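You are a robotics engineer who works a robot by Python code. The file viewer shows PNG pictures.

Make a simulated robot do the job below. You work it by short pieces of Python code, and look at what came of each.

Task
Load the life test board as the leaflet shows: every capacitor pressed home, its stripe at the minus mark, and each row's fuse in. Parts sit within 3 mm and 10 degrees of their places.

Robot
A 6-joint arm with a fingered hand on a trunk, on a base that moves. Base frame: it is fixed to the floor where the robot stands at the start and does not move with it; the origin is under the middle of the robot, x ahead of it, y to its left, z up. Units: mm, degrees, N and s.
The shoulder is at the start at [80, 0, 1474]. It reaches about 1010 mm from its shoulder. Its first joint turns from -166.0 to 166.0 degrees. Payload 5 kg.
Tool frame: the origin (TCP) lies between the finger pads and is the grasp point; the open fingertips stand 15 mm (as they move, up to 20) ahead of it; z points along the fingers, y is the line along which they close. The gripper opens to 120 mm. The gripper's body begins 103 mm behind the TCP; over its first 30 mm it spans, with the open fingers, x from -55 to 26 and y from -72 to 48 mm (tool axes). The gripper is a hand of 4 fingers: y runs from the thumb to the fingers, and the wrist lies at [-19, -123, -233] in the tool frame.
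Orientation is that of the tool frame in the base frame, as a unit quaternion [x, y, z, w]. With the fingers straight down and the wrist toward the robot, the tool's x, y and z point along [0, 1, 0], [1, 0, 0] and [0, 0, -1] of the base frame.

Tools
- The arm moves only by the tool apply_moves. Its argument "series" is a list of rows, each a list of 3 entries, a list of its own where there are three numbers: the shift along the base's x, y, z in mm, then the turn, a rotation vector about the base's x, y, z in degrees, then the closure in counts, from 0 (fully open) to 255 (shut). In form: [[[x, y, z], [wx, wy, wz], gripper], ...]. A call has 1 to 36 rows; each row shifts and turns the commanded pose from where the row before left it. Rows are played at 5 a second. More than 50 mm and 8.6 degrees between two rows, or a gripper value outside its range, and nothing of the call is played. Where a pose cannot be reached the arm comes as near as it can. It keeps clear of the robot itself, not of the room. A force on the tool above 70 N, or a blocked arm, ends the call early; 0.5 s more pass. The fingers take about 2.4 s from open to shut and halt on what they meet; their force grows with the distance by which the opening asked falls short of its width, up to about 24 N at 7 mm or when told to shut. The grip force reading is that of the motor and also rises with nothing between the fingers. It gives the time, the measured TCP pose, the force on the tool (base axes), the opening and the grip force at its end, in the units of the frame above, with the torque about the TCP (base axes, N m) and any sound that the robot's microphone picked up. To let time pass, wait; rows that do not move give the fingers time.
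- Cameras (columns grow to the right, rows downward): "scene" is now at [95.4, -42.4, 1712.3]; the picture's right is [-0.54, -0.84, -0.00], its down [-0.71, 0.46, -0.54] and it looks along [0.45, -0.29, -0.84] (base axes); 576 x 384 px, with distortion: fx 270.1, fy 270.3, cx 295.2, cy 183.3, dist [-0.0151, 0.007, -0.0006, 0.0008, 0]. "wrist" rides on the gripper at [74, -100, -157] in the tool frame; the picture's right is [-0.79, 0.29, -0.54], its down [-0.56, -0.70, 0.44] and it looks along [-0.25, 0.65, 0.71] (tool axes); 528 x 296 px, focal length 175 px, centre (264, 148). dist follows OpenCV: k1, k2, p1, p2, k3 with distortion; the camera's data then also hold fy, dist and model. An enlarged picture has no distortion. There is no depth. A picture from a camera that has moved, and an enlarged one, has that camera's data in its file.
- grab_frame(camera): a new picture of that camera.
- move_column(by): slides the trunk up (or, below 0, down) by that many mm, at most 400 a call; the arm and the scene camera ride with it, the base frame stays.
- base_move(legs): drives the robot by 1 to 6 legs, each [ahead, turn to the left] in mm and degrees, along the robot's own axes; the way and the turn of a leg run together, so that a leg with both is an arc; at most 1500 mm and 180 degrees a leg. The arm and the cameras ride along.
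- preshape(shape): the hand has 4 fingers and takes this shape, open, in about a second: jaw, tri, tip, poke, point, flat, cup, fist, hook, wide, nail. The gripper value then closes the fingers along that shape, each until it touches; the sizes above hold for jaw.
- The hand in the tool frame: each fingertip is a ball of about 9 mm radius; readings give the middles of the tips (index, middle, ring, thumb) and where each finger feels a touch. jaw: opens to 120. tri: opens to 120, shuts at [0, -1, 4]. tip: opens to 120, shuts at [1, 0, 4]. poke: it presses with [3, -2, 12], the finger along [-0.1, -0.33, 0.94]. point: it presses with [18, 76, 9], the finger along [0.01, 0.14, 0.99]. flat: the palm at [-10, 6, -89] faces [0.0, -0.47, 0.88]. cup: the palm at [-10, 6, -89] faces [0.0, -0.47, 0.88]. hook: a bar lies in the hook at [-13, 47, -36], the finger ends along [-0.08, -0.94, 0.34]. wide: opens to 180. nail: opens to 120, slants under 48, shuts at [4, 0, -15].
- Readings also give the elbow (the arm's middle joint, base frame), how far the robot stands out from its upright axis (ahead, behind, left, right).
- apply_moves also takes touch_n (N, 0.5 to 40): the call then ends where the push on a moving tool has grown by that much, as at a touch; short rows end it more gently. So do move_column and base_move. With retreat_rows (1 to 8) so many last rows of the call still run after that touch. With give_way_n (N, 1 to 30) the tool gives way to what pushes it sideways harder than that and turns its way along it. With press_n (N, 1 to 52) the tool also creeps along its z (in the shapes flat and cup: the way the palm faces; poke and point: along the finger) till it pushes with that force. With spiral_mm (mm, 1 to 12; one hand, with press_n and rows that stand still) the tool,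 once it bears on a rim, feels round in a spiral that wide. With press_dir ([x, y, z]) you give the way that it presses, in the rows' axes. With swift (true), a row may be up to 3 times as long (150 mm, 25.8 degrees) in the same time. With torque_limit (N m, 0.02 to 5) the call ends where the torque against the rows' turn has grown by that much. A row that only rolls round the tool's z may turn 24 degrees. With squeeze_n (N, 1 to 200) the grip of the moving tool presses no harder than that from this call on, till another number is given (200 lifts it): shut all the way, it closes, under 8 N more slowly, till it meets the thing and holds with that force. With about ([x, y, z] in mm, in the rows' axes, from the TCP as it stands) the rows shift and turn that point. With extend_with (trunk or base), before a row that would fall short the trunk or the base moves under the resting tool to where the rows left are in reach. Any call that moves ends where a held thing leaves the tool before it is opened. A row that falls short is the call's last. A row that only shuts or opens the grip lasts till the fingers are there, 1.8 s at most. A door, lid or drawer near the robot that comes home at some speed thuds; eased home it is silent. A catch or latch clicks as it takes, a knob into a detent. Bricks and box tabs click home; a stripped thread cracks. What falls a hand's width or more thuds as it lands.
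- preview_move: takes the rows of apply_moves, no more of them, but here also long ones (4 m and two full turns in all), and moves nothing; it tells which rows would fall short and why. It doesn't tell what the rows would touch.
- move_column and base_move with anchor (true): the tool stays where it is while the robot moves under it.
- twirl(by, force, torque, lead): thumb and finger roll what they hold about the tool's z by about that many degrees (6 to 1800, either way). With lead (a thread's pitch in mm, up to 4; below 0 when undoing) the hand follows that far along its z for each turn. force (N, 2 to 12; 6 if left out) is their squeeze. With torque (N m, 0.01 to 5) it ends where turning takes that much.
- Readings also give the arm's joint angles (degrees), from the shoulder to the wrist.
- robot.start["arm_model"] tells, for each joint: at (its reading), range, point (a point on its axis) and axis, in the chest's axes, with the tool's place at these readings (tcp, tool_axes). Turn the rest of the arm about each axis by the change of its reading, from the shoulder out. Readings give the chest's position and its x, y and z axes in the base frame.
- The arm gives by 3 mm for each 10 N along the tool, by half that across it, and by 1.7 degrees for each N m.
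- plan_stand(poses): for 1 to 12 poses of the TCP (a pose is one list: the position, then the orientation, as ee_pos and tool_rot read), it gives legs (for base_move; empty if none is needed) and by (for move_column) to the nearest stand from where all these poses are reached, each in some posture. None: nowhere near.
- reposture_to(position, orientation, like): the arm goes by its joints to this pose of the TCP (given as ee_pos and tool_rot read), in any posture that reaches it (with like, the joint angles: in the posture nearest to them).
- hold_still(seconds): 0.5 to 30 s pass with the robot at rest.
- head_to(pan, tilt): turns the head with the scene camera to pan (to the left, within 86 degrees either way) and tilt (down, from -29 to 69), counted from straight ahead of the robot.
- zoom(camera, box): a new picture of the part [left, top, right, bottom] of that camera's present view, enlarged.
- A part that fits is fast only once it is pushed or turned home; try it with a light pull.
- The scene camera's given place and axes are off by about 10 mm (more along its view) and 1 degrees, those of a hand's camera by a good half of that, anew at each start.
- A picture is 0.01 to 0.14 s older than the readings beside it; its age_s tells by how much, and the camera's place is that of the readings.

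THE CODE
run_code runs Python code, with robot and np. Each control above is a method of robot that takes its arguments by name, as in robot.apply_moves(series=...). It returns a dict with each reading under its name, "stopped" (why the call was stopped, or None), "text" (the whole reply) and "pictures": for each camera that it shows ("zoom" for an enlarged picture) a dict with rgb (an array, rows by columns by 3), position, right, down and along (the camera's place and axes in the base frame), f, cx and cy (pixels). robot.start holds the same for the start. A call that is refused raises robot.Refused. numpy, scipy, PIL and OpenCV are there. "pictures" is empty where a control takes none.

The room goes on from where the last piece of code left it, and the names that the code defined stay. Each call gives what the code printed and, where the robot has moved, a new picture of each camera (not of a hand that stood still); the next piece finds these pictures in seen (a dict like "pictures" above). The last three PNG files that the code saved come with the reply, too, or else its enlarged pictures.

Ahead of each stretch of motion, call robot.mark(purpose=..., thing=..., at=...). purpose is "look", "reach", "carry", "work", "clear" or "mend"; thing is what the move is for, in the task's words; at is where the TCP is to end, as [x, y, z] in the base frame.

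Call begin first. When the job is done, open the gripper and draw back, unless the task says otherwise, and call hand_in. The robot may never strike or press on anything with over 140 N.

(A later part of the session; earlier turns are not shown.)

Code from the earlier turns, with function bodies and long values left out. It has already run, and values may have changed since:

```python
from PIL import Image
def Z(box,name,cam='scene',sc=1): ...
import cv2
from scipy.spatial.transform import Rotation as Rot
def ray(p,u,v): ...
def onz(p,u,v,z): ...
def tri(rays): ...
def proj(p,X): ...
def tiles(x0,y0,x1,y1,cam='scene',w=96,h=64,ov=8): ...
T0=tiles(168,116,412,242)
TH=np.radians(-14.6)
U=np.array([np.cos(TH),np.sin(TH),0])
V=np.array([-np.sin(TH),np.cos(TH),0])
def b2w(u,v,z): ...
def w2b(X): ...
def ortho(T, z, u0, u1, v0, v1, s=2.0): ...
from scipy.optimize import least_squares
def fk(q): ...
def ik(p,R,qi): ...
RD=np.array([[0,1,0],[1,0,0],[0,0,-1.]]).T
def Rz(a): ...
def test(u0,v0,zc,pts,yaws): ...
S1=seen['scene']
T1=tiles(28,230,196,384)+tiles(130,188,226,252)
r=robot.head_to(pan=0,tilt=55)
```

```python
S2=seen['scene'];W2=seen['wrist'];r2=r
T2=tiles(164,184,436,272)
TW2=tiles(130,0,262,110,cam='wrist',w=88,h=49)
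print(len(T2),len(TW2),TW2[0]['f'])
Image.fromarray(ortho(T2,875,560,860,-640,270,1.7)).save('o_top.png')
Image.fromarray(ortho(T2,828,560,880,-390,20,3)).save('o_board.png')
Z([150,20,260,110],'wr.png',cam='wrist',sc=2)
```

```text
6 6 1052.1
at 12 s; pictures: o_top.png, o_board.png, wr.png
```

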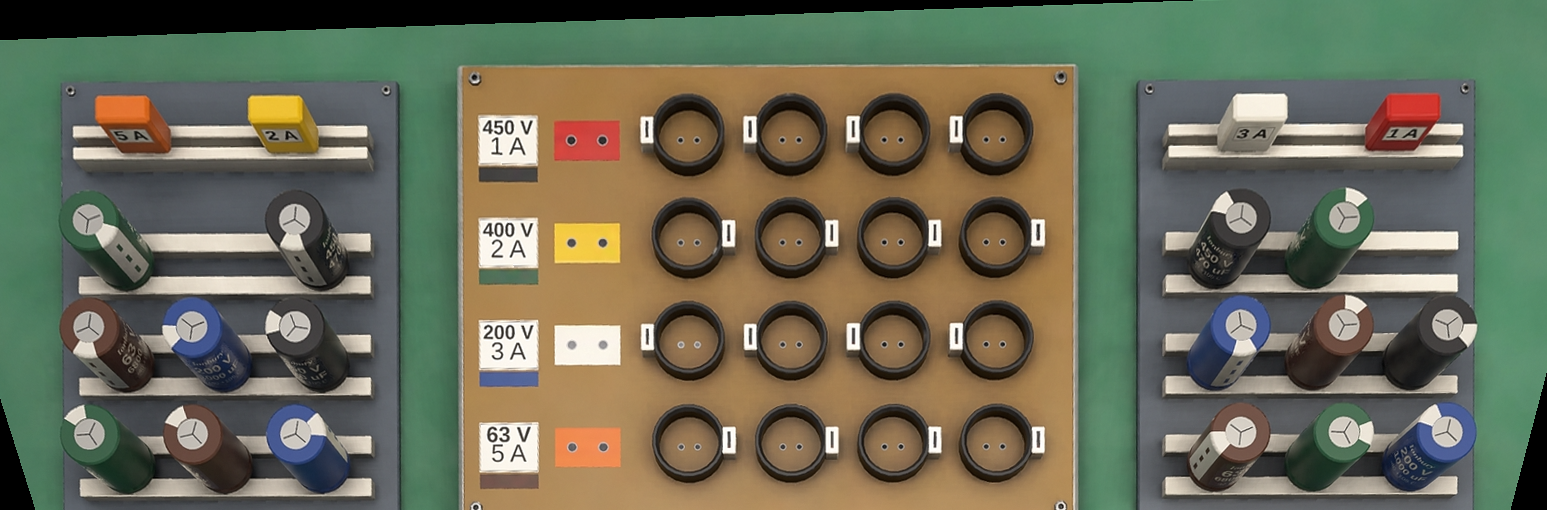

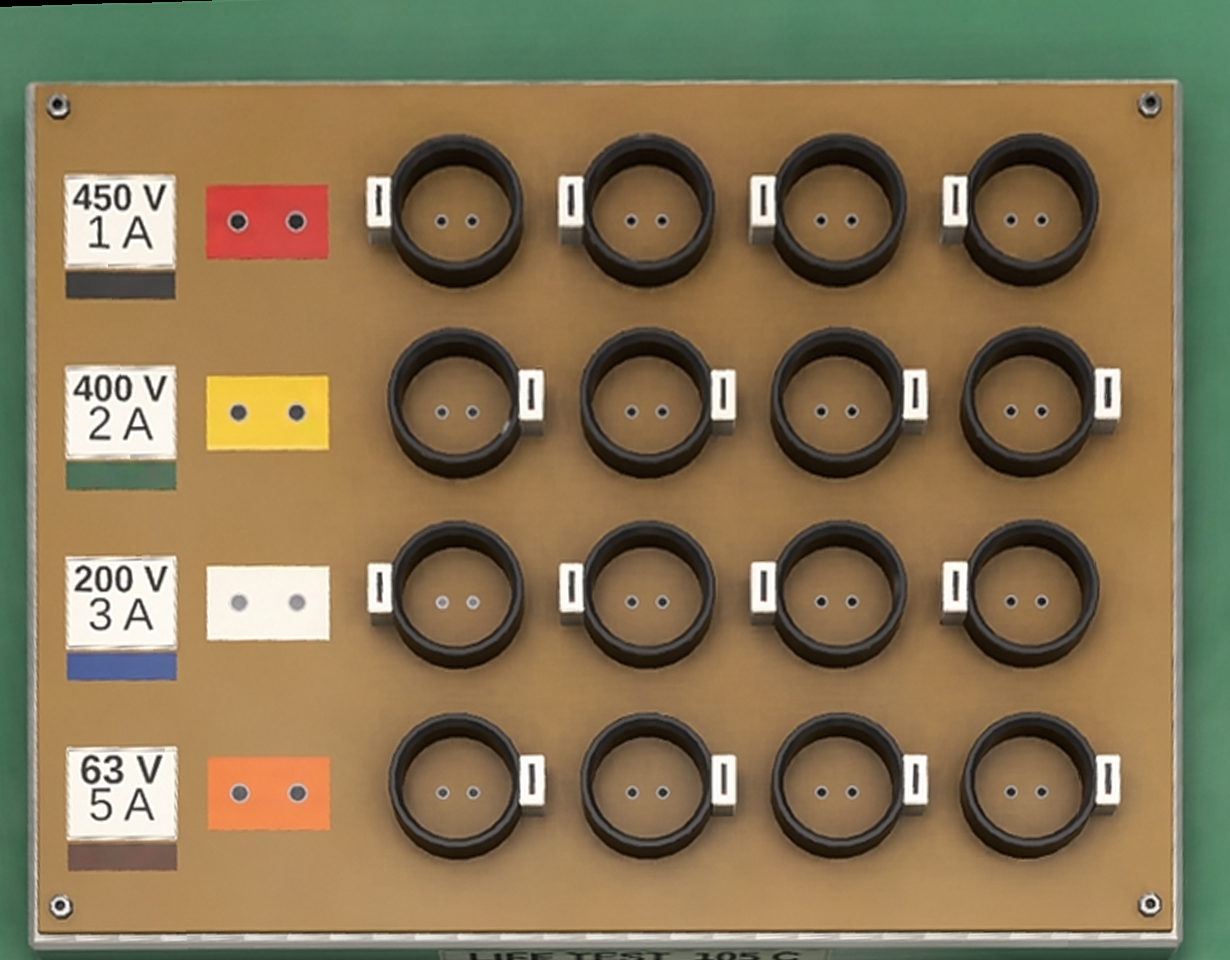

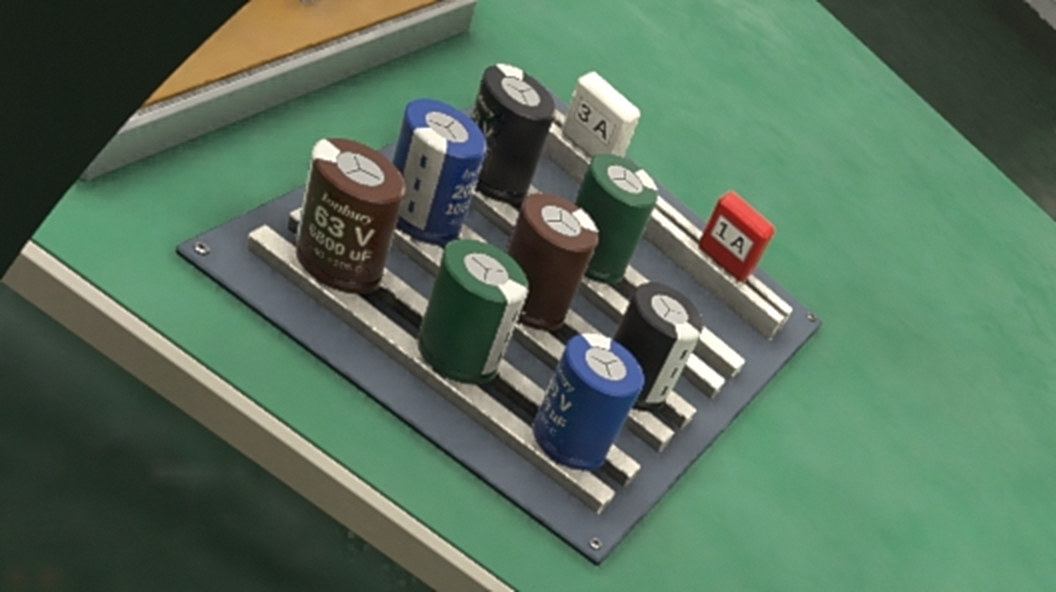

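```python
from scipy import ndimage as ndi, optimize as opt
CAL={'scene':np.zeros(6),'wrist':np.zeros(6)}
def camR(p): 
    R=np.stack([p['right'],p['down'],p['along']],1);u_,_,vt=np.linalg.svd(R);return u_@vt
def cor(p,cam,c=None):
    c=CAL[cam] if c is None else c
    R=camR(p);R2=R@Rot.from_rotvec(np.radians(c[3:])).as_matrix()
    q=dict(p);q['position']=np.array(p['position'])+R@c[:3];q['right'],q['down'],q['along']=R2.T
    return q
def patch(T,X,hu,hv,s):
    us=hu-np.arange(int(2*hu*s)+1)/s; vs=hv-np.arange(int(2*hv*s)+1)/s
    P=X+us[:,None,None]*U+vs[None,:,None]*V
    best=None
    for p in T:
        if (X-p['position'])@p['along']<20: continue
        c=proj(p,P[[0,0,-1,-1],[0,-1,0,-1]]);H,W=p['rgb'].shape[:2]
        m=min(c[:,0].min(),W-1-c[:,0].max(),c[:,1].min(),H-1-c[:,1].max())
        if best is None or m>best[0]: best=(m,p)
    if best is None or best[0]<0: return None
    q=proj(best[1],P).astype(np.float32)
    return cv2.remap(np.ascontiguousarray(best[1]['rgb']),q[...,0],q[...,1],cv2.INTER_CUBIC)
def lum(im): return im.astype(np.float32).min(-1)
def find_disc(T,X,search=8,s=6,r0=9.5):
    h=19+search
    im=patch(T,X,h,h,s)
    if im is None: return None
    L=ndi.gaussian_filter(lum(im),1.2);c0=h*s
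    th=np.linspace(0,2*np.pi,120,endpoint=False)
    def ringv(cx,cy,r): return ndi.map_coordinates(L,[cy-r*s*np.cos(th),cx-r*s*np.sin(th)],order=1)
    def sc(a): return np.mean(np.clip(ringv(a[0],a[1],a[2]-.5)-ringv(a[0],a[1],a[2]+.5),-20,200))
    n=int(14*s);yy,xx=np.mgrid[-n:n+1,-n:n+1];rr=np.hypot(xx,yy)/s
    k=((rr<r0)*1.0);k2=((rr>r0)&(rr<13.5))*1.0;k=k/k.sum()-k2/k2.sum()
    M=cv2.filter2D(L,-1,k.astype(np.float32));Y,Xg=np.mgrid[:M.shape[0],:M.shape[1]];M[np.hypot(Y-c0,Xg-c0)>search*s]=-1e9
    cy,cx=np.unravel_index(M.argmax(),M.shape)
    o=opt.minimize(lambda a:-sc(a),[cx,cy,r0],method='Nelder-Mead',options=dict(initial_simplex=[[cx,cy,r0],[cx+2,cy,r0],[cx,cy+2,r0],[cx,cy,r0+.3]],xatol=.02))
    cx,cy,r_=o.x
    th=np.radians(np.arange(0,360,.5))
    prof=np.mean([ringv(cx,cy,r) for r in(11.5,12.5,13.5,14.5)],0)
    sm=ndi.uniform_filter1d(prof,70,mode='wrap');i=sm.argmax()
    pr=np.roll(prof,360-i);lo=np.median(prof);hi=np.median(pr[340:380]);w=np.clip((pr-lo)/(hi-lo+1e-6),0,1)[280:441]
    w=np.clip((w-.25)/.5,0,1)
    ang=(i+(w@np.arange(-80,81))/max(w.sum(),1e-6))*.5
    ang=(ang+180)%360-180
    return dict(X=X+U*(c0-cy)/s+V*(c0-cx)/s,r=r_,ang=ang,wid=w.sum()*.5,score=-o.fun,im=im,c=(cx,cy))
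def find_pair(T,X,d=5.0,rad=1.5,search=6,s=8):
    hu=rad+2+search;hv=d+rad+2+search
    im=patch(T,X,hu,hv,s)
    if im is None: return None
    L=im.astype(np.float32).mean(-1);L=ndi.gaussian_filter(L,1)
    G=np.hypot(ndi.sobel(L,0),ndi.sobel(L,1))
    n=int((rad+1.5)*s);m=int((d+rad+1.5)*s);yy,xx=np.mgrid[-n:n+1,-m:m+1]/s
    rr=np.hypot(np.abs(xx)-d,yy);k=np.exp(-(rr/(rad*1.1))**4).astype(np.float32)
    M=cv2.matchTemplate(G.astype(np.float32),k,cv2.TM_CCOEFF_NORMED)
    cy,cx=np.unravel_index(M.argmax(),M.shape);cy+=n;cx+=m
    msk=rr<rad+1.2;ys=yy[msk]*s;xs=xx[msk]*s
    def f(a):
        A=ndi.map_coordinates(L,[a[1]+ys,a[0]+xs],order=1);B=ndi.map_coordinates(L,[a[1]-ys,a[0]-xs],order=1)
        return -np.corrcoef(A,B)[0,1]
    o=opt.minimize(f,[cx,cy],method='Nelder-Mead',options=dict(initial_simplex=[[cx,cy],[cx+1,cy],[cx,cy+1]],xatol=.02))
    return dict(X=X+U*(hu*s-o.x[1])/s+V*(hv*s-o.x[0])/s,score=-o.fun,m=M.max(),im=im,c=o.x)
# rough points, from the present scene view
PTS={}
top=dict(g1=(88,220),k1=(294,219),n1=(89,327),b1=(191,326),k2=(295,326),g2=(90,434),n2=(192,433),b2=(296,434),k3=(1241,218),g3=(1344,217),b3=(1241,325),n3=(1344,325),k4=(1447,324),n4=(1240,433),g4=(1343,432),b4=(1446,432))
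for n,(x,y) in top.items(): PTS[n]=b2w(860-y/1.7,270-x/1.7,875)
for i in range(4):
    for j in range(4): PTS[f's{i}{j}']=b2w(880-(220+190.7*i)/3,20-(457+189.7*j)/3,828)
    PTS[f'f{i}']=b2w(880-(221+190.7*i)/3,20-268/3,828)
def detect(T,cam,names,search=8,minsc=(25,.6)):
    Tc=[cor(p,cam) for p in T];out={}
    for n in names:
        X=PTS[n]
        if n[0]=='s': d=find_pair(Tc,X,search=search);ok=d and d['score']>minsc[1] and d['m']>.5
        elif n[0]=='f': d=find_pair(Tc,X,d=9.8,rad=3,search=search);ok=d and d['score']>minsc[1] and d['m']>.3
        else: d=find_disc(Tc,X,search=search);ok=d and d['score']>minsc[0]
        if ok:
            x=camR(Tc[0]).T@(d['X']-Tc[0]['position']);d['dir']=x/np.linalg.norm(x);out[n]=d
    return out
def sheet(D,name,cols=12,sz=110):
    ims=[]
    for n,d in D.items():
        im=d['im'].copy();cv2.drawMarker(im,(int(round(d['c'][0])),int(round(d['c'][1]))),(255,0,0),cv2.MARKER_CROSS,25,2)
        im=cv2.resize(im,(sz,sz),interpolation=cv2.INTER_AREA);cv2.putText(im,n,(2,12),0,.45,(255,255,0),1);ims.append(im)
    while len(ims)%cols: ims.append(np.zeros((sz,sz,3),np.uint8))
    Image.fromarray(np.vstack([np.hstack(ims[i:i+cols]) for i in range(0,len(ims),cols)])).save(name)
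D2=detect(T2,'scene',list(PTS),search=4)
for n,d in D2.items(): print(n,w2b(d['X']),round(d['score'],2),[round(d[k],1) for k in('r','ang','wid') if k in d])
sheet(D2,'sh.png')
```

```text
g1 [730.98 218.43 875.  ] 80.03 [np.float64(9.1), np.float64(-128.4), np.float32(50.0)]
k1 [731.23  96.98 875.  ] 100.22 [np.float64(9.1), np.float64(173.8), np.float32(49.1)]
n1 [667.9  218.06 875.  ] 89.81 [np.float64(9.0), np.float64(171.2), np.float32(49.1)]
b1 [668.09 157.27 875.  ] 98.2 [np.float64(9.0), np.float64(111.0), np.float32(48.7)]
k2 [668.13  96.58 875.  ] 115.43 [np.float64(9.0), np.float64(80.0), np.float32(47.8)]
g2 [604.75 217.6  875.  ] 96.77 [np.float64(9.0), np.float64(34.4), np.float32(47.0)]
n2 [604.85 156.97 875.  ] 109.76 [np.float64(9.0), np.float64(43.2), np.float32(46.9)]
b2 [605.03  96.45 875.  ] 104.71 [np.float64(9.0), np.float64(-68.9), np.float32(49.5)]
k3 [ 732.08 -459.97  875.  ] 98.6 [np.float64(9.0), np.float64(51.9), np.float32(48.4)]
g3 [ 732.15 -520.57  875.  ] 88.19 [np.float64(9.0), np.float64(-26.6), np.float32(47.0)]
b3 [ 669.02 -459.73  875.  ] 97.78 [np.float64(9.1), np.float64(-171.6), np.float32(49.6)]
n3 [ 668.98 -520.41  875.  ] 102.87 [np.float64(9.0), np.float64(-25.8), np.float32(46.9)]
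k4 [ 669.27 -581.06  875.  ] 104.02 [np.float64(9.0), np.float64(-112.2), np.float32(48.2)]
n4 [ 606.01 -459.65  875.  ] 107.69 [np.float64(9.1), np.float64(112.7), np.float32(49.5)]
g4 [ 606.11 -520.21  875.  ] 104.39 [np.float64(9.0), np.float64(-91.7), np.float32(48.0)]
b4 [ 606.17 -581.09  875.  ] 101.51 [np.float64(9.0), np.float64(45.4), np.float32(49.1)]
s00 [ 806.36 -132.13  828.  ] 1.0 []
s01 [ 806.47 -195.39  828.  ] 0.99 []
s02 [ 806.6  -258.65  828.  ] 0.99 []
s03 [ 806.73 -321.95  828.  ] 0.98 []
f0 [806.26 -68.86 828.  ] 0.98 []
s10 [ 742.7  -132.27  828.  ] 0.98 []
s11 [ 742.82 -195.49  828.  ] 0.99 []
s12 [ 742.95 -258.72  828.  ] 0.98 []
s13 [ 743.02 -321.97  828.  ] 0.98 []
f1 [742.59 -69.05 828.  ] 0.99 []
s21 [ 679.45 -195.57  828.  ] 0.98 []
s22 [ 679.52 -258.78  828.  ] 0.99 []
s23 [ 679.61 -321.96  828.  ] 0.97 []
f2 [679.26 -69.22 828.  ] 0.99 []
s30 [ 615.88 -132.55  828.  ] 0.98 []
s31 [ 615.93 -195.69  828.  ] 0.99 []
s32 [ 616.01 -258.83  828.  ] 0.99 []
s33 [ 616.12 -321.97  828.  ] 0.99 []
f3 [615.69 -69.44 828.  ] 0.98 []
at 12 s; pictures: sh.png
```

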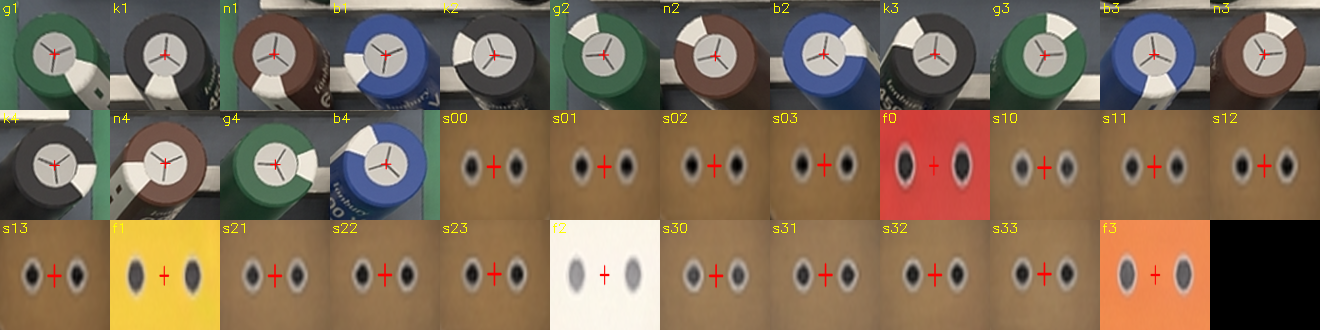

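```python
for n,d in D2.items(): PTS[n]=d['X']
VIEWS=[]
def addview(T,cam,D,w=1.0,tag=''):
    VIEWS.append(dict(p={k:v for k,v in T[0].items() if k!='rgb'},cam=cam,obs={n:d['dir'] for n,d in D.items()},w=w,tag=tag,ang={n:d['ang'] for n,d in D.items() if 'ang' in d}))
D0=detect(T0,'scene',list(PTS),search=11);D1=detect(T1,'scene',list(PTS),search=14)
for nm,D in(('0',D0),('1',D1)):
    print(nm,[(n,np.round(w2b(d['X']-PTS[n])[:2],1).tolist()) for n,d in D.items()])
DW=detect(TW2,'wrist',[n for n in PTS if n[0] in 'kgbn' and n[1] in '34'],search=22)
print([(n,np.round(w2b(d['X']-PTS[n])[:2],1).tolist(),round(d['ang'])) for n,d in DW.items()])
sheet(DW,'sh.png',cols=8,sz=160)
```

```text
0 [('g1', [0.0, -4.5]), ('k1', [0.4, -4.5]), ('n1', [-0.0, -4.3]), ('b1', [0.0, -4.3]), ('k2', [0.3, -4.4]), ('g2', [-0.1, -4.2]), ('n2', [0.1, -4.2]), ('b2', [0.2, -4.1]), ('k3', [1.8, -5.8]), ('g3', [2.0, -6.1]), ('b3', [1.6, -5.7]), ('n3', [1.8, -6.0]), ('k4', [2.0, -6.3]), ('n4', [1.4, -5.6]), ('g4', [1.5, -5.8]), ('b4', [1.7, -6.2]), ('s00', [2.7, -6.5]), ('s01', [2.8, -6.8]), ('s02', [3.0, -7.0]), ('s03', [3.2, -7.2]), ('f0', [2.5, -6.4]), ('s10', [2.6, -6.3]), ('s11', [2.6, -6.7]), ('s12', [2.8, -6.9]), ('s13', [3.0, -7.1]), ('f1', [2.5, -6.2]), ('s20', [2.1, -6.3]), ('s21', [2.4, -6.5]), ('s22', [2.6, -6.7]), ('s23', [2.8, -6.9]), ('f2', [2.1, -6.1]), ('s30', [2.1, -6.1]), ('s31', [2.2, -6.3]), ('s32', [2.4, -6.6]), ('s33', [2.2, -6.9]), ('f3', [1.8, -5.9])]
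1 [('k3', [-5.3, -2.2]), ('g3', [-5.0, -2.4]), ('b3', [-5.1, -2.3]), ('n3', [-4.8, -2.5]), ('k4', [-4.4, -2.9]), ('n4', [-5.0, -2.4]), ('g4', [-4.7, -2.7]), ('b4', [-4.4, -3.0]), ('s00', [-6.3, -3.1]), ('s01', [-5.8, -3.1]), ('s02', [-5.4, -3.1]), ('s03', [-5.0, -3.2]), ('f0', [-6.8, -3.3]), ('s10', [-5.9, -3.1]), ('s11', [-5.4, -3.0]), ('s12', [-5.1, -3.2]), ('s13', [-4.7, -3.2]), ('s20', [-5.9, -3.1]), ('s21', [-5.4, -3.1]), ('s22', [-5.0, -3.2]), ('s23', [-4.6, -3.3]), ('f2', [-6.1, -3.1]), ('s30', [-5.4, -3.1]), ('s31', [-5.2, -3.1]), ('s32', [-4.9, -3.2]), ('s33', [-4.5, -3.3]), ('f3', [-5.8, -3.1])]
[('k3', [13.8, -18.2], -81), ('g3', [-22.7, -4.3], 147), ('n3', [-22.2, -3.3], 157), ('g4', [-25.5, -10.7], 78)]
at 12 s; pictures: sh.png
```

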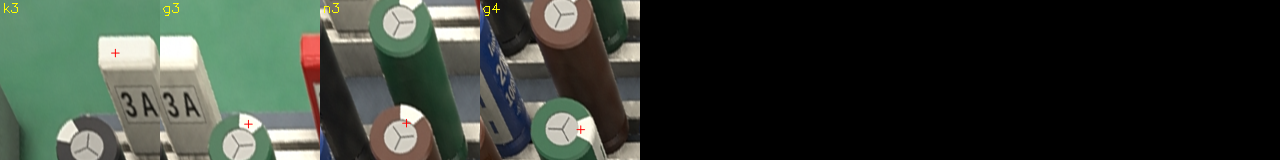

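```python
addview(T2,'scene',D2,tag='S2');addview(T0,'scene',D0,tag='S0');addview(T1,'scene',D1,tag='S1')
pw2=Z([150,20,260,110],None,cam='wrist')
man=dict(k3=(520,92),b3=(447,127),n4=(360,169),g3=(625,180),n3=(562,220),g4=(487,268),k4=(669,309),b4=(606,364))
Dm={}
for n,(x,y) in man.items():
    o,d=ray(pw2,x/2,y/2);Dm[n]=dict(dir=camR(pw2).T@d)
addview([pw2],'wrist',Dm,tag='Wm',w=.5)
def BA(verbose=True,psig=(0.7,0.08)):
    names=sorted({n for v in VIEWS for n in v['obs']});ix={n:i for i,n in enumerate(names)}
    nv=len(VIEWS)
    x0=np.r_[CAL['scene'],CAL['wrist'],np.zeros(6*nv),np.concatenate([PTS[n] for n in names])]
    Rs=[camR(v['p']) for v in VIEWS]
    I=[np.array([ix[n] for n in v['obs']]) for v in VIEWS];O=[np.array(list(v['obs'].values())) for v in VIEWS]
    ic=[ix[n] for n in names if n[0] in 'kgbn'];ib=[ix[n] for n in names if n[0] in 'sf']
    def res(x,parts=False):
        c={'scene':x[:6],'wrist':x[6:12]};dv=x[12:12+6*nv].reshape(-1,6);P=x[12+6*nv:].reshape(-1,3);out=[]
        for k,v in enumerate(VIEWS):
            cc=c[v['cam']]+dv[k];R=Rs[k]@Rot.from_rotvec(np.radians(cc[3:])).as_matrix();o=v['p']['position']+Rs[k]@cc[:3]
            Xc=(P[I[k]]-o)@R;dist=np.linalg.norm(Xc,axis=1)[:,None]
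            out.append((Xc-O[k]*dist).ravel()/0.15*v['w'])
        if parts: return out
        out+= [x[:3]/8,x[3:6]/.8,x[6:9]/5,x[9:12]/.5]
        for k,v in enumerate(VIEWS):
            s=v.get('sig',psig);out+=[dv[k,:3]/s[0],dv[k,3:]/s[1]]
        out+=[(P[ic,2]-P[ic,2].mean())/.1,(P[ib,2]-P[ib,2].mean())/.1]
        return np.concatenate(out)
    r=least_squares(res,x0,loss='soft_l1',f_scale=2)
    CAL['scene']=r.x[:6];CAL['wrist']=r.x[6:12];P=r.x[12+6*nv:].reshape(-1,3)
    for n in names: PTS[n]=P[ix[n]].copy()
    dv=r.x[12:12+6*nv].reshape(-1,6)
    cov=np.linalg.inv(r.jac.T@r.jac);sd=np.sqrt(np.diag(cov))
    if verbose:
        print('scene',CAL['scene'],sd[:6]);print('wrist',CAL['wrist'],sd[6:12])
        for k,(v,e) in enumerate(zip(VIEWS,res(r.x,True))): print(v['tag'],len(v['obs']),'rms mm %.2f'%(np.sqrt(np.mean(e**2)*3)*.15/v['w']),dv[k])
        for n in('k3','k1','s00','s33'): print(n,w2b(PTS[n]),sd[12+6*nv+3*ix[n]:][:3])
    for k,v in enumerate(VIEWS): v['dv']=dv[k]
BA()
```

```text
scene [-3.37  6.41 13.7  -0.54 -0.29 -0.31] [1.25 3.16 4.21 0.08 0.16 0.2 ]
wrist [ 0.79  1.61 -7.01  0.23 -0.03  0.23] [3.26 3.93 4.74 0.21 0.23 0.22]
S2 35 rms mm 0.06 [-0.03 -0.04  0.42  0.01 -0.03  0.  ]
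S0 36 rms mm 0.05 [ 0.11  0.02 -0.5  -0.02 -0.01 -0.01]
S1 27 rms mm 0.05 [-0.11  0.07  0.16  0.    0.03  0.01]
Wm 8 rms mm 0.29 [ 0.02  0.03 -0.11  0.01 -0.    0.01]
k3 [ 724.63 -449.38  863.47] [3.39 3.47 6.13]
k1 [720.03 102.25 863.47] [3.26 2.73 6.13]
s00 [ 790.47 -124.69  824.86] [3.46 2.99 6.24]
s33 [ 605.7  -312.64  824.86] [2.78 2.69 6.24]
at 12 s; pictures: 046_zoom.png
```

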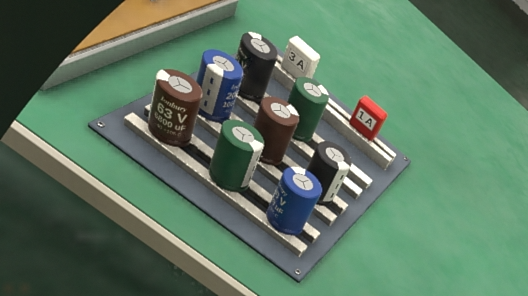

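```python
from scipy.interpolate import CubicSpline, PchipInterpolator
ST=dict(r=r2,g=0)
def upd(r):
    ST['r']=r;return r
def curP(): return np.array(ST['r']['ee_pos'],float)
def curR(): return Rot.from_quat(ST['r']['tool_rot']).as_matrix()
def Rt(psi): return Rz(np.degrees(TH)+psi)@RD
def curyaw():
    y=curR()[:,1];return (np.degrees(np.arctan2(y[1],y[0])-TH)+180)%360-180
def cnt(w): return int(round(np.clip(255*(1-w/120),0,255)))
def rows_from(Ps,Rs_,Gs):
    P0=curP();R0=curR();rows=[]
    for P,R,g in zip(Ps,Rs_,Gs):
        rows.append([(P-P0).round(3).tolist(),np.degrees(Rot.from_matrix(R@R0.T).as_rotvec()).round(3).tolist(),int(round(g))]);P0,R0=P,R
    return rows
def plan(wps,vmax=42,wmax=7.5,acc=14,v_end=None,minrows=2):
    """wps: list of (pos, yaw, grip); smooth path through them from the present pose"""
    y0=curyaw()
    K=np.array([np.r_[curP(),y0,ST['g']]]+[np.r_[p,y,g] for p,y,g in wps])
    k=vmax/wmax
    d=np.maximum(np.linalg.norm(np.diff(K[:,:3],axis=0),axis=1),np.abs(np.diff(K[:,3]))*k)+1e-6
    t=np.r_[0,np.cumsum(d)];f=PchipInterpolator(t,K)
    tt=np.linspace(0,t[-1],1500);Q=f(tt)
    ds=np.maximum(np.linalg.norm(np.diff(Q[:,:3],axis=0),axis=1),np.abs(np.diff(Q[:,3]))*k)+1e-9
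    s=np.r_[0,np.cumsum(ds)];L=s[-1]
    v=np.minimum(vmax,np.sqrt(2*acc*np.minimum(s,(L-s)*.7)+4))
    T=np.r_[0,np.cumsum(ds/((v[1:]+v[:-1])/2))]
    n=max(minrows,int(np.ceil(T[-1])))
    Qs=f(np.interp(np.linspace(0,T[-1],n+1)[1:],T,tt))
    E=curR()@Rt(y0).T;e=Rot.from_matrix(E).as_rotvec()
    Rs_=[Rot.from_rotvec(e*(1-(i+1)/n)).as_matrix()@Rt(q[3]) for i,q in enumerate(Qs)]
    return rows_from(Qs[:,:3],Rs_,Qs[:,4])
def short(r):
    print('t',r['time'],'uvz',w2b(r['ee_pos']),'yaw %.1f'%curyaw(),'F',r['ft_force'],'w',r['gripper_width'],'gf',r['grasp_force'],'stop',r['stopped'],{k:v for k,v in r.items() if k not in KEYS})
KEYS=set(robot.start.keys())
def play(rows,**kw):
    for i in range(0,len(rows),36):
        r=upd(robot.apply_moves(series=rows[i:i+36],**kw));ST['g']=rows[min(i+35,len(rows)-1)][2]
        if r['stopped']: break
    short(r);return r
def go(wps,check=True,kw={},**a):
    rows=plan(wps,**a)
    if check:
        t=robot.preview_move(series=rows[:36])['text']
        if 'short' in t and not t.lower().startswith(('no ','all','every')): print('PREVIEW',t)
    return play(rows,**kw)
tgt=PTS['k3']+[0,0,95]
rows=plan([(tgt,-38,cnt(56))]);print(len(rows));print(robot.preview_move(series=rows))
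```

```text
17
{'stopped': None, 'text': 'every row is in reach\nfingertips at the last pose, as now bent (base frame): [[636.0, -666.0, 955.0], [619.0, -680.0, 954.0], [602.0, -694.0, 959.0], [546.0, -562.0, 957.0]]', 'every row is in reach': '', 'fingertips at the last pose, as now bent (base frame)': [[636.0, -666.0, 955.0], [619.0, -680.0, 954.0], [602.0, -694.0, 959.0], [546.0, -562.0, 957.0]], 'pictures': {}}
at 12 s; pictures: scene, wrist
```

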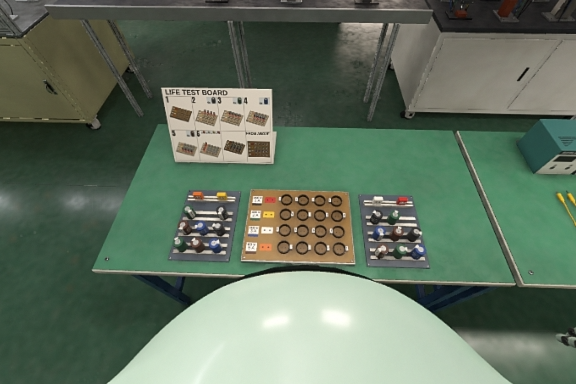

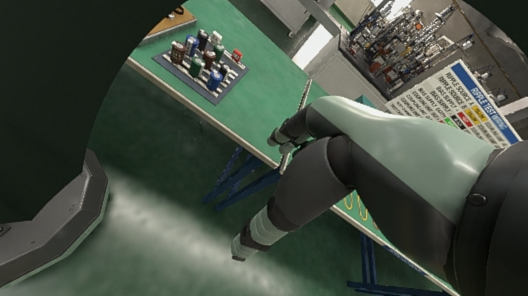

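```python
def go(wps,kw={},**a):
    rows=plan(wps,**a)
    t=robot.preview_move(series=rows[:36])['text']
    if not t.startswith('every row'): raise RuntimeError(t)
    return play(rows,**kw)
robot.mark(purpose='reach',thing='black capacitor',at=(PTS['k3']+[0,0,-12]).tolist())
r=upd(robot.preshape(shape='tri'));print(r['fingertips'])
r=go([(PTS['k3']+[0,0,80],-38,cnt(56))])
print(r['text'])
```

```text
[[11.0, 67.3, 3.9], [-10.8, 69.2, 4.3], [-32.1, -7.8, -62.6], [0.4, -70.3, 1.7]]
t 16.5 uvz [ 722.76 -447.98  944.3 ] yaw -37.6 F [-0.4, 0.5, 0.2] w 54.7 gf 0.1 stop None {"joints allow a turn about the tool's z of": [90.0, -130.0]}
time: 16.5
ee_pos: [586.5, -615.7, 944.3]
tool_rot: [0.946, 0.324, 0.0, 0.001]
ft_force: [-0.4, 0.5, 0.2]
wrist_torque: [-0.04, -0.02, 0.01]
gripper_width: 54.7
grasp_force: 0.1
shape: tri
fingertips: [[11.0, 35.9, 4.8], [-11.6, 36.9, 4.2], [-33.1, -8.3, -64.6], [-0.2, -37.2, 4.7]]
joint angles: [30.1, 9.1, 0.0, 104.1, -5.9, -76.6, 8.8]
elbow: [256.1, -307.0, 1079.0]
joints allow a turn about the tool's z of: [90.0, -130.0]
trunk travel left (down, up): [-754.0, 86.0]
robot x, y, heading: [103.6, -219.9, -12.7]
stands out: [624.0, 296.0, 338.0, 349.0]
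chest position: [102.5, -221.1, 1474.1]
chest axes: [[0.9757, -0.2191, 0.0], [0.2191, 0.9757, 0.0], [0.0, 0.0, 1.0]]
head pan, tilt: [0.0, 55.0]
at 16 s; pictures: scene, wrist
```

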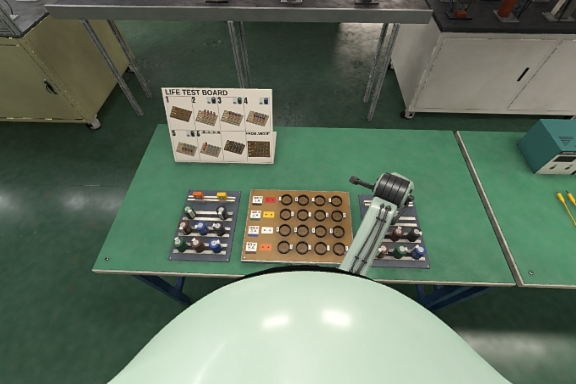

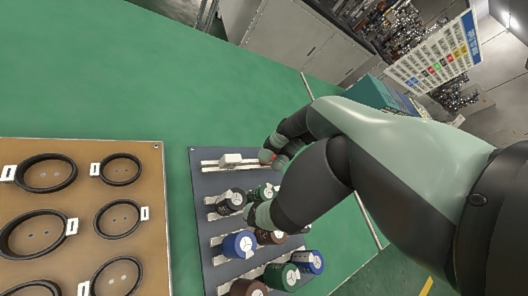

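```python
g=robot.grab_frame(camera='wrist');print(g.keys(),g['text'])
def wview(names,search=8,hw=None):
    """enlarged wrist pictures round the named points"""
    base=robot.grab_frame(camera='wrist')['pictures']['wrist'];pc=cor(base,'wrist');T=[];D={}
    for n in names:
        X=PTS[n];dist=(X-pc['position'])@pc['along']
        if dist<60: continue
        h=(19 if n[0] in 'kgbn' else 16)+search
        c=proj(pc,np.array([X+a*h*U+b*h*V for a in(-1,1) for b in(-1,1)]))
        lo=c.min(0)-3;hi=c.max(0)+3
        if lo[0]<0 or lo[1]<0 or hi[0]>528 or hi[1]>296: continue
        ctr=(lo+hi)/2;w=max(88,hi[0]-lo[0],(hi[1]-lo[1])*528/296);hh=w*296/528
        x0=np.clip(ctr[0]-w/2,0,528-w);y0=np.clip(ctr[1]-hh/2,0,296-hh)
        p=robot.zoom(camera='wrist',box=[int(x0),int(y0),int(x0+w),int(y0+hh)])['pictures']['zoom'];T.append(p)
        D.update(detect([p],'wrist',[n],search=search))
    return T,D
T,D=wview(list(PTS),search=9)
print([(n,np.round(w2b(d['X']-PTS[n]),1)[:2].tolist(),round(d['score'],2),round(d.get('r',0),1),round(d.get('ang',0))) for n,d in D.items()])
sheet(D,'sh.png',cols=8,sz=150)
pf=Z([200,120,330,250],'wr.png',cam='wrist',sc=2)
```

```text
dict_keys(['stopped', 'text', 'taken', 'pictures']) taken
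[('k3', [-1.6, 0.6], np.float64(102.5), np.float64(8.9), 53), ('g3', [-1.6, 0.9], np.float64(113.41), np.float64(8.9), -27), ('b3', [-1.0, 0.8], np.float64(126.63), np.float64(8.9), -171), ('n3', [-4.4, 2.1], np.float64(73.18), np.float64(5.8), 77), ('b4', [-0.4, 1.9], np.float64(101.52), np.float64(8.9), 46)]
at 16 s; pictures: sh.png, wr.png
```

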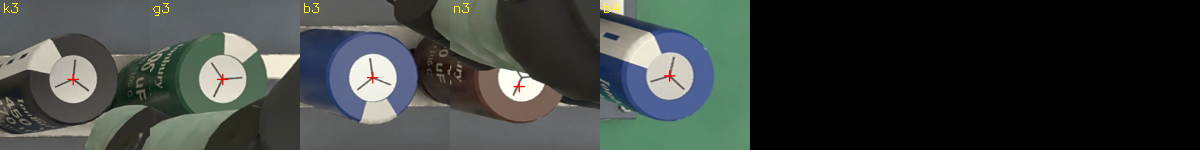

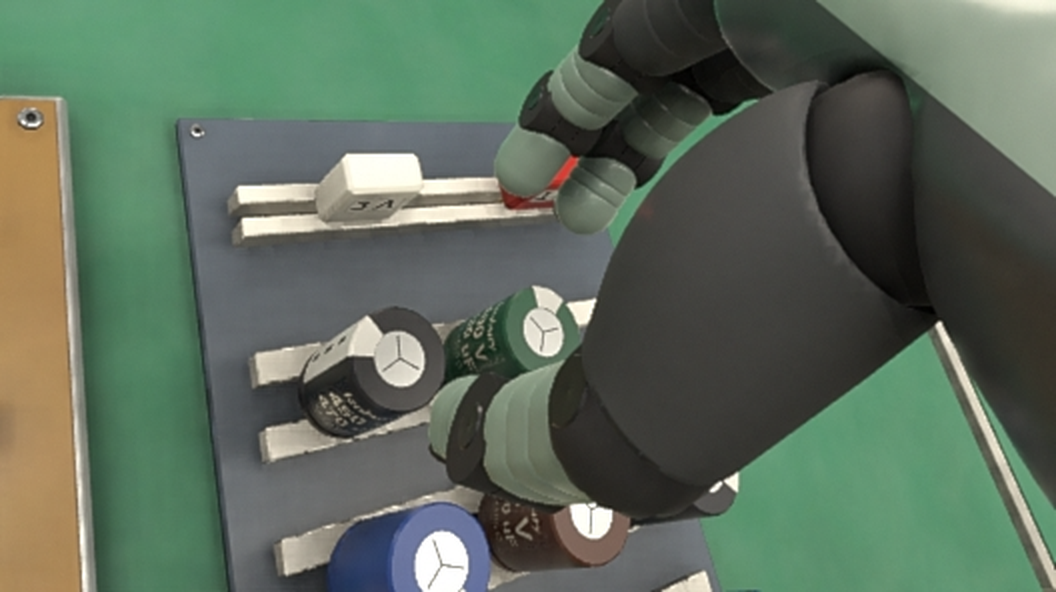

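```python
Ts,Ds=wview([n for n in PTS if n[0]=='s'],search=4)
print(len(Ts),[(n,np.round(w2b(d['X']-PTS[n]),1)[:2].tolist(),round(d['score'],2),round(d['m'],2)) for n,d in Ds.items()])
D.pop('n3',None);D.update(Ds)
addview(T,'wrist',D,tag='W3')
BA()
def draw_tips(p,r,name,extra=[]):
    pc=cor(p,'wrist');im=cv2.resize(p['rgb'],None,fx=2,fy=2,interpolation=cv2.INTER_CUBIC)
    R=Rot.from_quat(r['tool_rot']).as_matrix()
    for t in r['fingertips']:
        X=np.array(r['ee_pos'])+R@t;q=(proj(pc,X)+.5)*2-.5;d=(X-pc['position'])@pc['along']
        cv2.circle(im,tuple(int(a) for a in q),int(2*9*pc['f']/d),(255,0,0),1)
    Image.fromarray(im).save(name)
draw_tips(pf,r,'wr.png')
```

```text
3 []
scene [-3.52  7.41 15.04 -0.55 -0.28 -0.34] [1.14 3.12 4.08 0.08 0.09 0.1 ]
wrist [ 0.83  0.47 -8.2   0.11 -0.1   0.12] [2.81 2.78 3.74 0.12 0.16 0.11]
S2 35 rms mm 0.06 [-0.14  0.01  0.35 -0.   -0.03  0.01]
S0 36 rms mm 0.05 [ 0.21 -0.05 -0.35 -0.02 -0.   -0.01]
S1 27 rms mm 0.05 [-0.09  0.09  0.09  0.02  0.03  0.  ]
Wm 8 rms mm 0.30 [-0.05  0.15 -0.03  0.01  0.    0.02]
W3 4 rms mm 0.06 [ 0.07 -0.14 -0.1  -0.   -0.   -0.01]
k3 [ 723.31 -448.67  863.2 ] [1.49 1.29 5.08]
k1 [718.44 101.88 863.2 ] [1.84 1.47 5.08]
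s00 [ 788.83 -124.58  824.66] [1.76 1.35 5.11]
s33 [ 604.56 -312.25  824.66] [1.42 1.15 5.11]
at 16 s; pictures: wr.png
```

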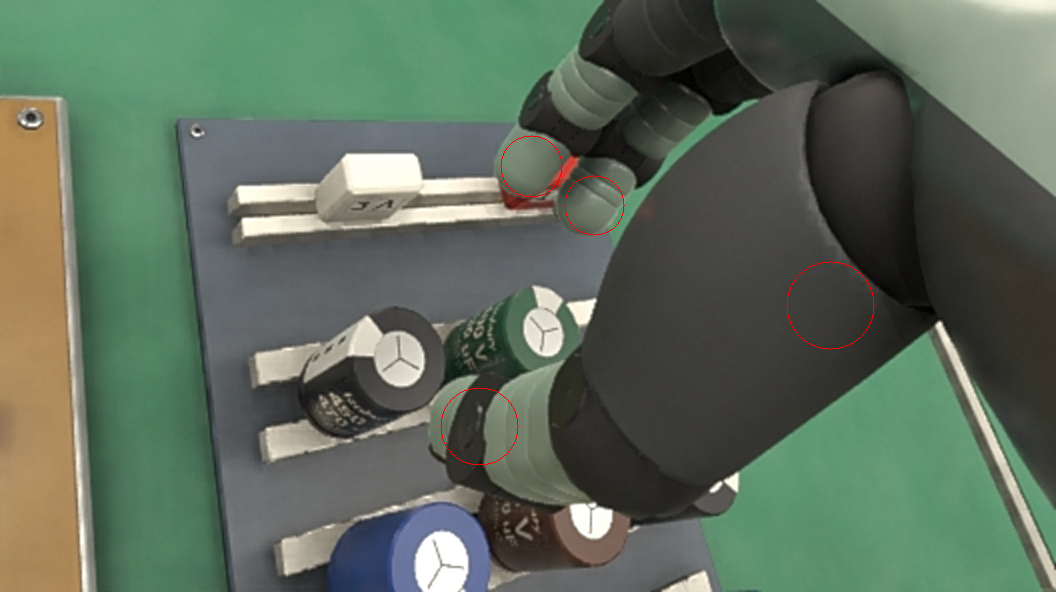

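```python
Tc=[cor(p,'wrist') for p in Ts];E={}
for n in [n for n in PTS if n[0]=='s']:
    d=find_pair(Tc,PTS[n],search=4)
    if d: E[n]=d;print(n,d['score'],d['m'],w2b(d['X']-PTS[n]))
Image.fromarray(np.vstack([p['rgb'] for p in Ts])).save('a.png')
if E: sheet(E,'sh.png',cols=4,sz=200)
```

```text
s02 -0.07514322778652442 0.33943713 [ 1.5  -1.12  0.  ]
s03 0.9502691568035383 0.4153153 [ 0.14 -0.56  0.  ]
s13 0.9939138489655894 0.42446402 [ 0.35 -0.54  0.  ]
at 16 s; pictures: a.png, sh.png
```

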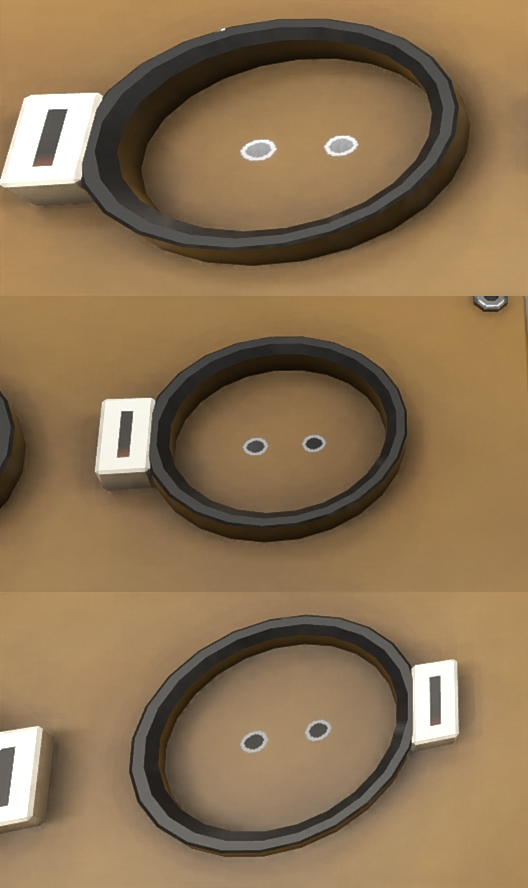

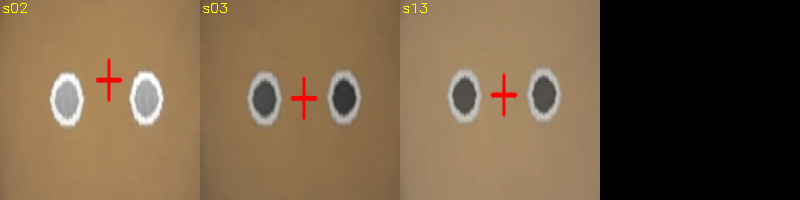

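```python
def find_pair(T,X,d=5.0,rad=1.7,search=6,s=8):
    hu=rad+2+search;hv=d+rad+2+search
    im=patch(T,X,hu,hv,s)
    if im is None: return None
    F=ndi.gaussian_filter(im.astype(np.float32),(1,1,0));med=np.median(F.reshape(-1,3),0)
    if d<6:
        sat=(F[...,0]-F[...,2])/(F.sum(-1)+20);G=np.clip(1-sat/np.median(sat),0,.7)
    else: G=np.clip(np.linalg.norm(F-med,axis=-1)/60,0,1)
    n=int((rad+1.5)*s);m=int((d+rad+1.5)*s);yy,xx=np.mgrid[-n:n+1,-m:m+1]/s
    rr=np.hypot(np.abs(xx)-d,yy);k=np.exp(-(rr/(rad*1.1))**6).astype(np.float32)
    M=cv2.matchTemplate(G.astype(np.float32),k,cv2.TM_CCOEFF_NORMED)
    cy,cx=np.unravel_index(M.argmax(),M.shape);cy+=n;cx+=m
    msk=rr<rad+1.2;ys=yy[msk]*s;xs=xx[msk]*s
    def f(a):
        A=ndi.map_coordinates(G,[a[1]+ys,a[0]+xs],order=1);B=ndi.map_coordinates(G,[a[1]-ys,a[0]-xs],order=1)
        return -np.corrcoef(A,B)[0,1]
    o=opt.minimize(f,[cx,cy],method='Nelder-Mead',options=dict(initial_simplex=[[cx,cy],[cx+1,cy],[cx,cy+1]],xatol=.02))
    return dict(X=X+U*(hu*s-o.x[1])/s+V*(hv*s-o.x[0])/s,score=-o.fun,m=M.max(),im=im,c=o.x)
Ds=detect(Ts,'wrist',[n for n in PTS if n[0]=='s'],search=4)
print([(n,np.round(w2b(d['X']-PTS[n]),1)[:2].tolist(),round(d['score'],2),round(d['m'],2)) for n,d in Ds.items()])
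VIEWS[-1]['obs'].update({n:d['dir'] for n,d in Ds.items()})
BA()
# overlay circles to size ring and capacitor
def circ(im,pc,X,r,col,sc=2):
    th=np.linspace(0,2*np.pi,90);q=(proj(pc,X+r*np.stack([np.cos(th),np.sin(th),0*th],1))+.5)*sc-.5
    cv2.polylines(im,[np.round(q*8).astype(np.int32)],False,col,1,cv2.LINE_AA,3)
ims=[]
pc=cor(Ts[0],'wrist');im=cv2.resize(pc['rgb'],None,fx=2,fy=2,interpolation=cv2.INTER_CUBIC)
circ(im,pc,PTS['s02'],18,(255,0,0));circ(im,pc,PTS['s02']+[0,0,10],22,(0,255,0));circ(im,pc,PTS['s02']+[0,0,10],20,(0,255,255));ims.append(im)
pc=cor(pf,'wrist');im=cv2.resize(pc['rgb'],None,fx=2,fy=2,interpolation=cv2.INTER_CUBIC)
circ(im,pc,PTS['k3'],17.5,(255,0,0));circ(im,pc,PTS['k3']-[0,0,45],17.5,(0,255,0));circ(im,pc,PTS['k3']-[0,0,50],17.5,(0,255,255));ims.append(im)
Image.fromarray(np.vstack(ims)).save('a.png')
```

```text
[('s02', [0.1, -0.9], np.float64(1.0), np.float32(0.86)), ('s03', [0.1, -0.6], np.float64(1.0), np.float32(0.88)), ('s13', [0.3, -0.5], np.float64(1.0), np.float32(0.89))]
scene [-3.4   7.79 15.13 -0.55 -0.27 -0.3 ] [1.13 3.13 4.1  0.08 0.09 0.1 ]
wrist [ 1.43  0.71 -8.39  0.09 -0.21  0.13] [2.74 2.78 3.76 0.12 0.11 0.11]
S2 35 rms mm 0.07 [-0.08  0.11  0.34  0.01 -0.04  0.01]
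S0 36 rms mm 0.05 [ 0.1  -0.15 -0.35 -0.02 -0.   -0.01]
S1 27 rms mm 0.05 [-0.04  0.1   0.1   0.01  0.04 -0.  ]
Wm 8 rms mm 0.31 [-0.05  0.17  0.03  0.    0.02  0.02]
W3 7 rms mm 0.06 [ 0.08 -0.16 -0.16  0.   -0.02 -0.02]
k3 [ 722.99 -448.72  862.93] [1.45 1.29 5.12]
k1 [718.52 101.84 862.93] [1.81 1.45 5.11]
s00 [ 788.92 -124.69  824.16] [1.72 1.33 5.14]
s33 [ 604.45 -312.32  824.16] [1.38 1.15 5.14]
at 16 s; pictures: a.png
```

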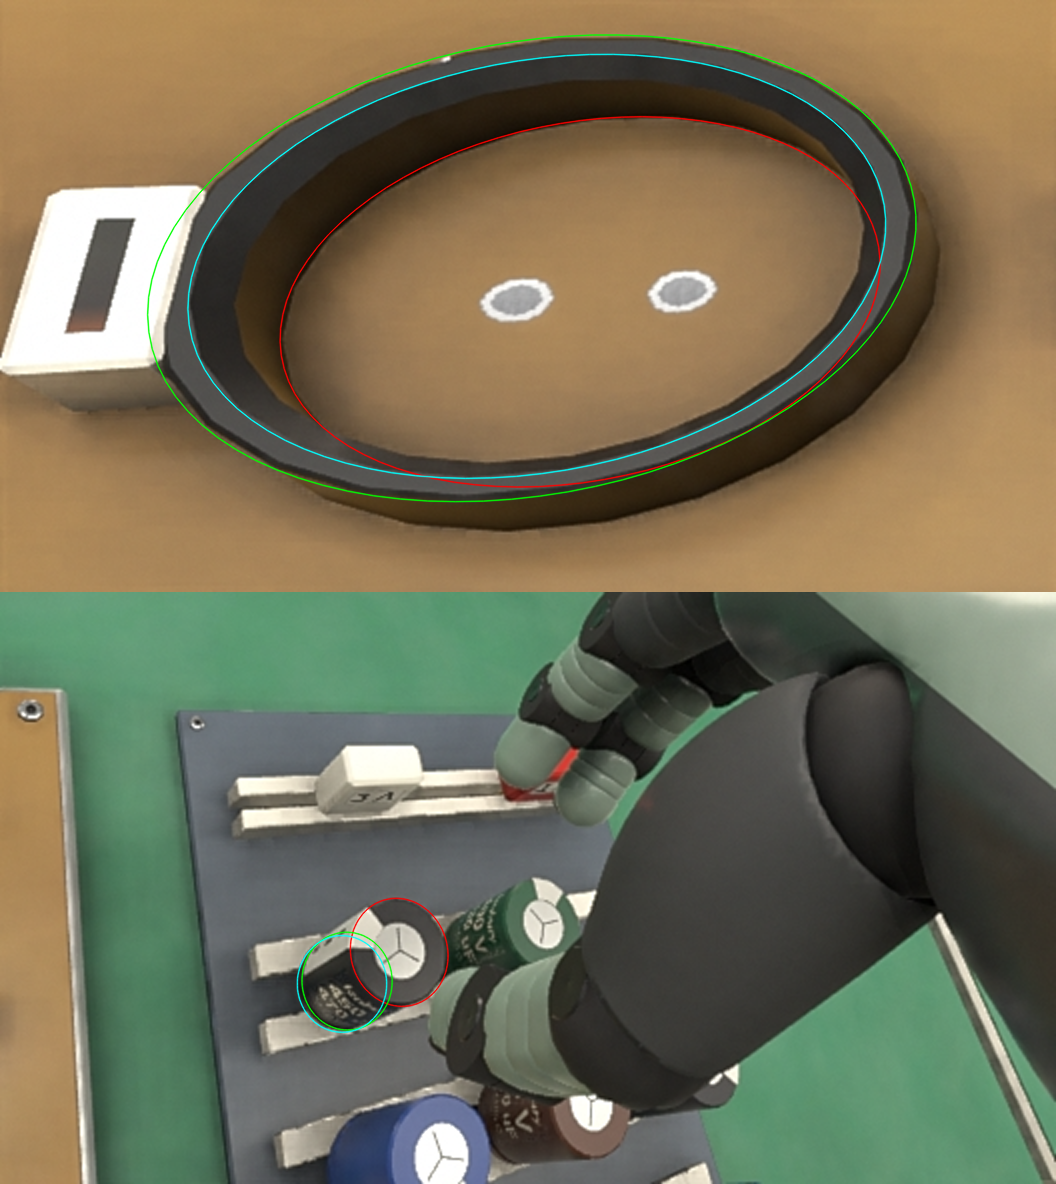

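```python
print(r['pictures']['wrist']['position'],pf['position'])
_plan=plan
def plan(wps,**a):
    rows=_plan(wps,**a)
    for w in rows: w[2]=int(wps[-1][2])
    return rows
def grasp_pos(n,psi,depth=10.5): return PTS[n]-Rt(psi)@np.array([-0.3,0.9,0])-[0,0,depth]
tg=grasp_pos('k3',-38);print(w2b(tg))
r=go([(tg,-38,cnt(46))],vmax=25,acc=10)
print(r['fingertips'])
pf=Z([200,120,330,250],None,cam='wrist');draw_tips(pf,r,'wr.png')
```

```text
Traceback (most recent call last):
  File "code21", line 2, in <module>
    print(r['pictures']['wrist']['position'],pf['position'])
          ~~~~~~~~~~~~~^^^^^^^^^
KeyError: 'wrist'
at 16 s; pictures: none, as the robot has not moved
```

```python
print(seen['wrist']['position'],pf['position'])
_plan=plan
def plan(wps,**a):
    rows=_plan(wps,**a)
    for w in rows: w[2]=int(wps[-1][2])
    return rows
def grasp_pos(n,psi,depth=10.5): return PTS[n]-Rt(psi)@np.array([-0.3,0.9,0])-[0,0,depth]
tg=grasp_pos('k3',-38);print(w2b(tg))
r=go([(tg,-38,cnt(46))],vmax=25,acc=10)
print(r['fingertips'])
pf=Z([200,120,330,250],None,cam='wrist');draw_tips(pf,r,'wr.png')
```

```text
[ 583.6 -490.3 1099.7] [ 583.6 -490.3 1099.7]
[ 722.47 -447.93  852.43]
t 18.4 uvz [ 725.47 -447.27  851.5 ] yaw -38.1 F [0.0, 0.6, 0.5] w 46.0 gf 0.0 stop None {"joints allow a turn about the tool's z of": [120.0, -130.0]}
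[[10.8, 32.4, 5.2], [-10.5, 32.4, 5.5], [-33.0, -7.9, -65.7], [0.3, -33.2, 3.5]]
at 18 s; pictures: scene, wrist, wr.png
```

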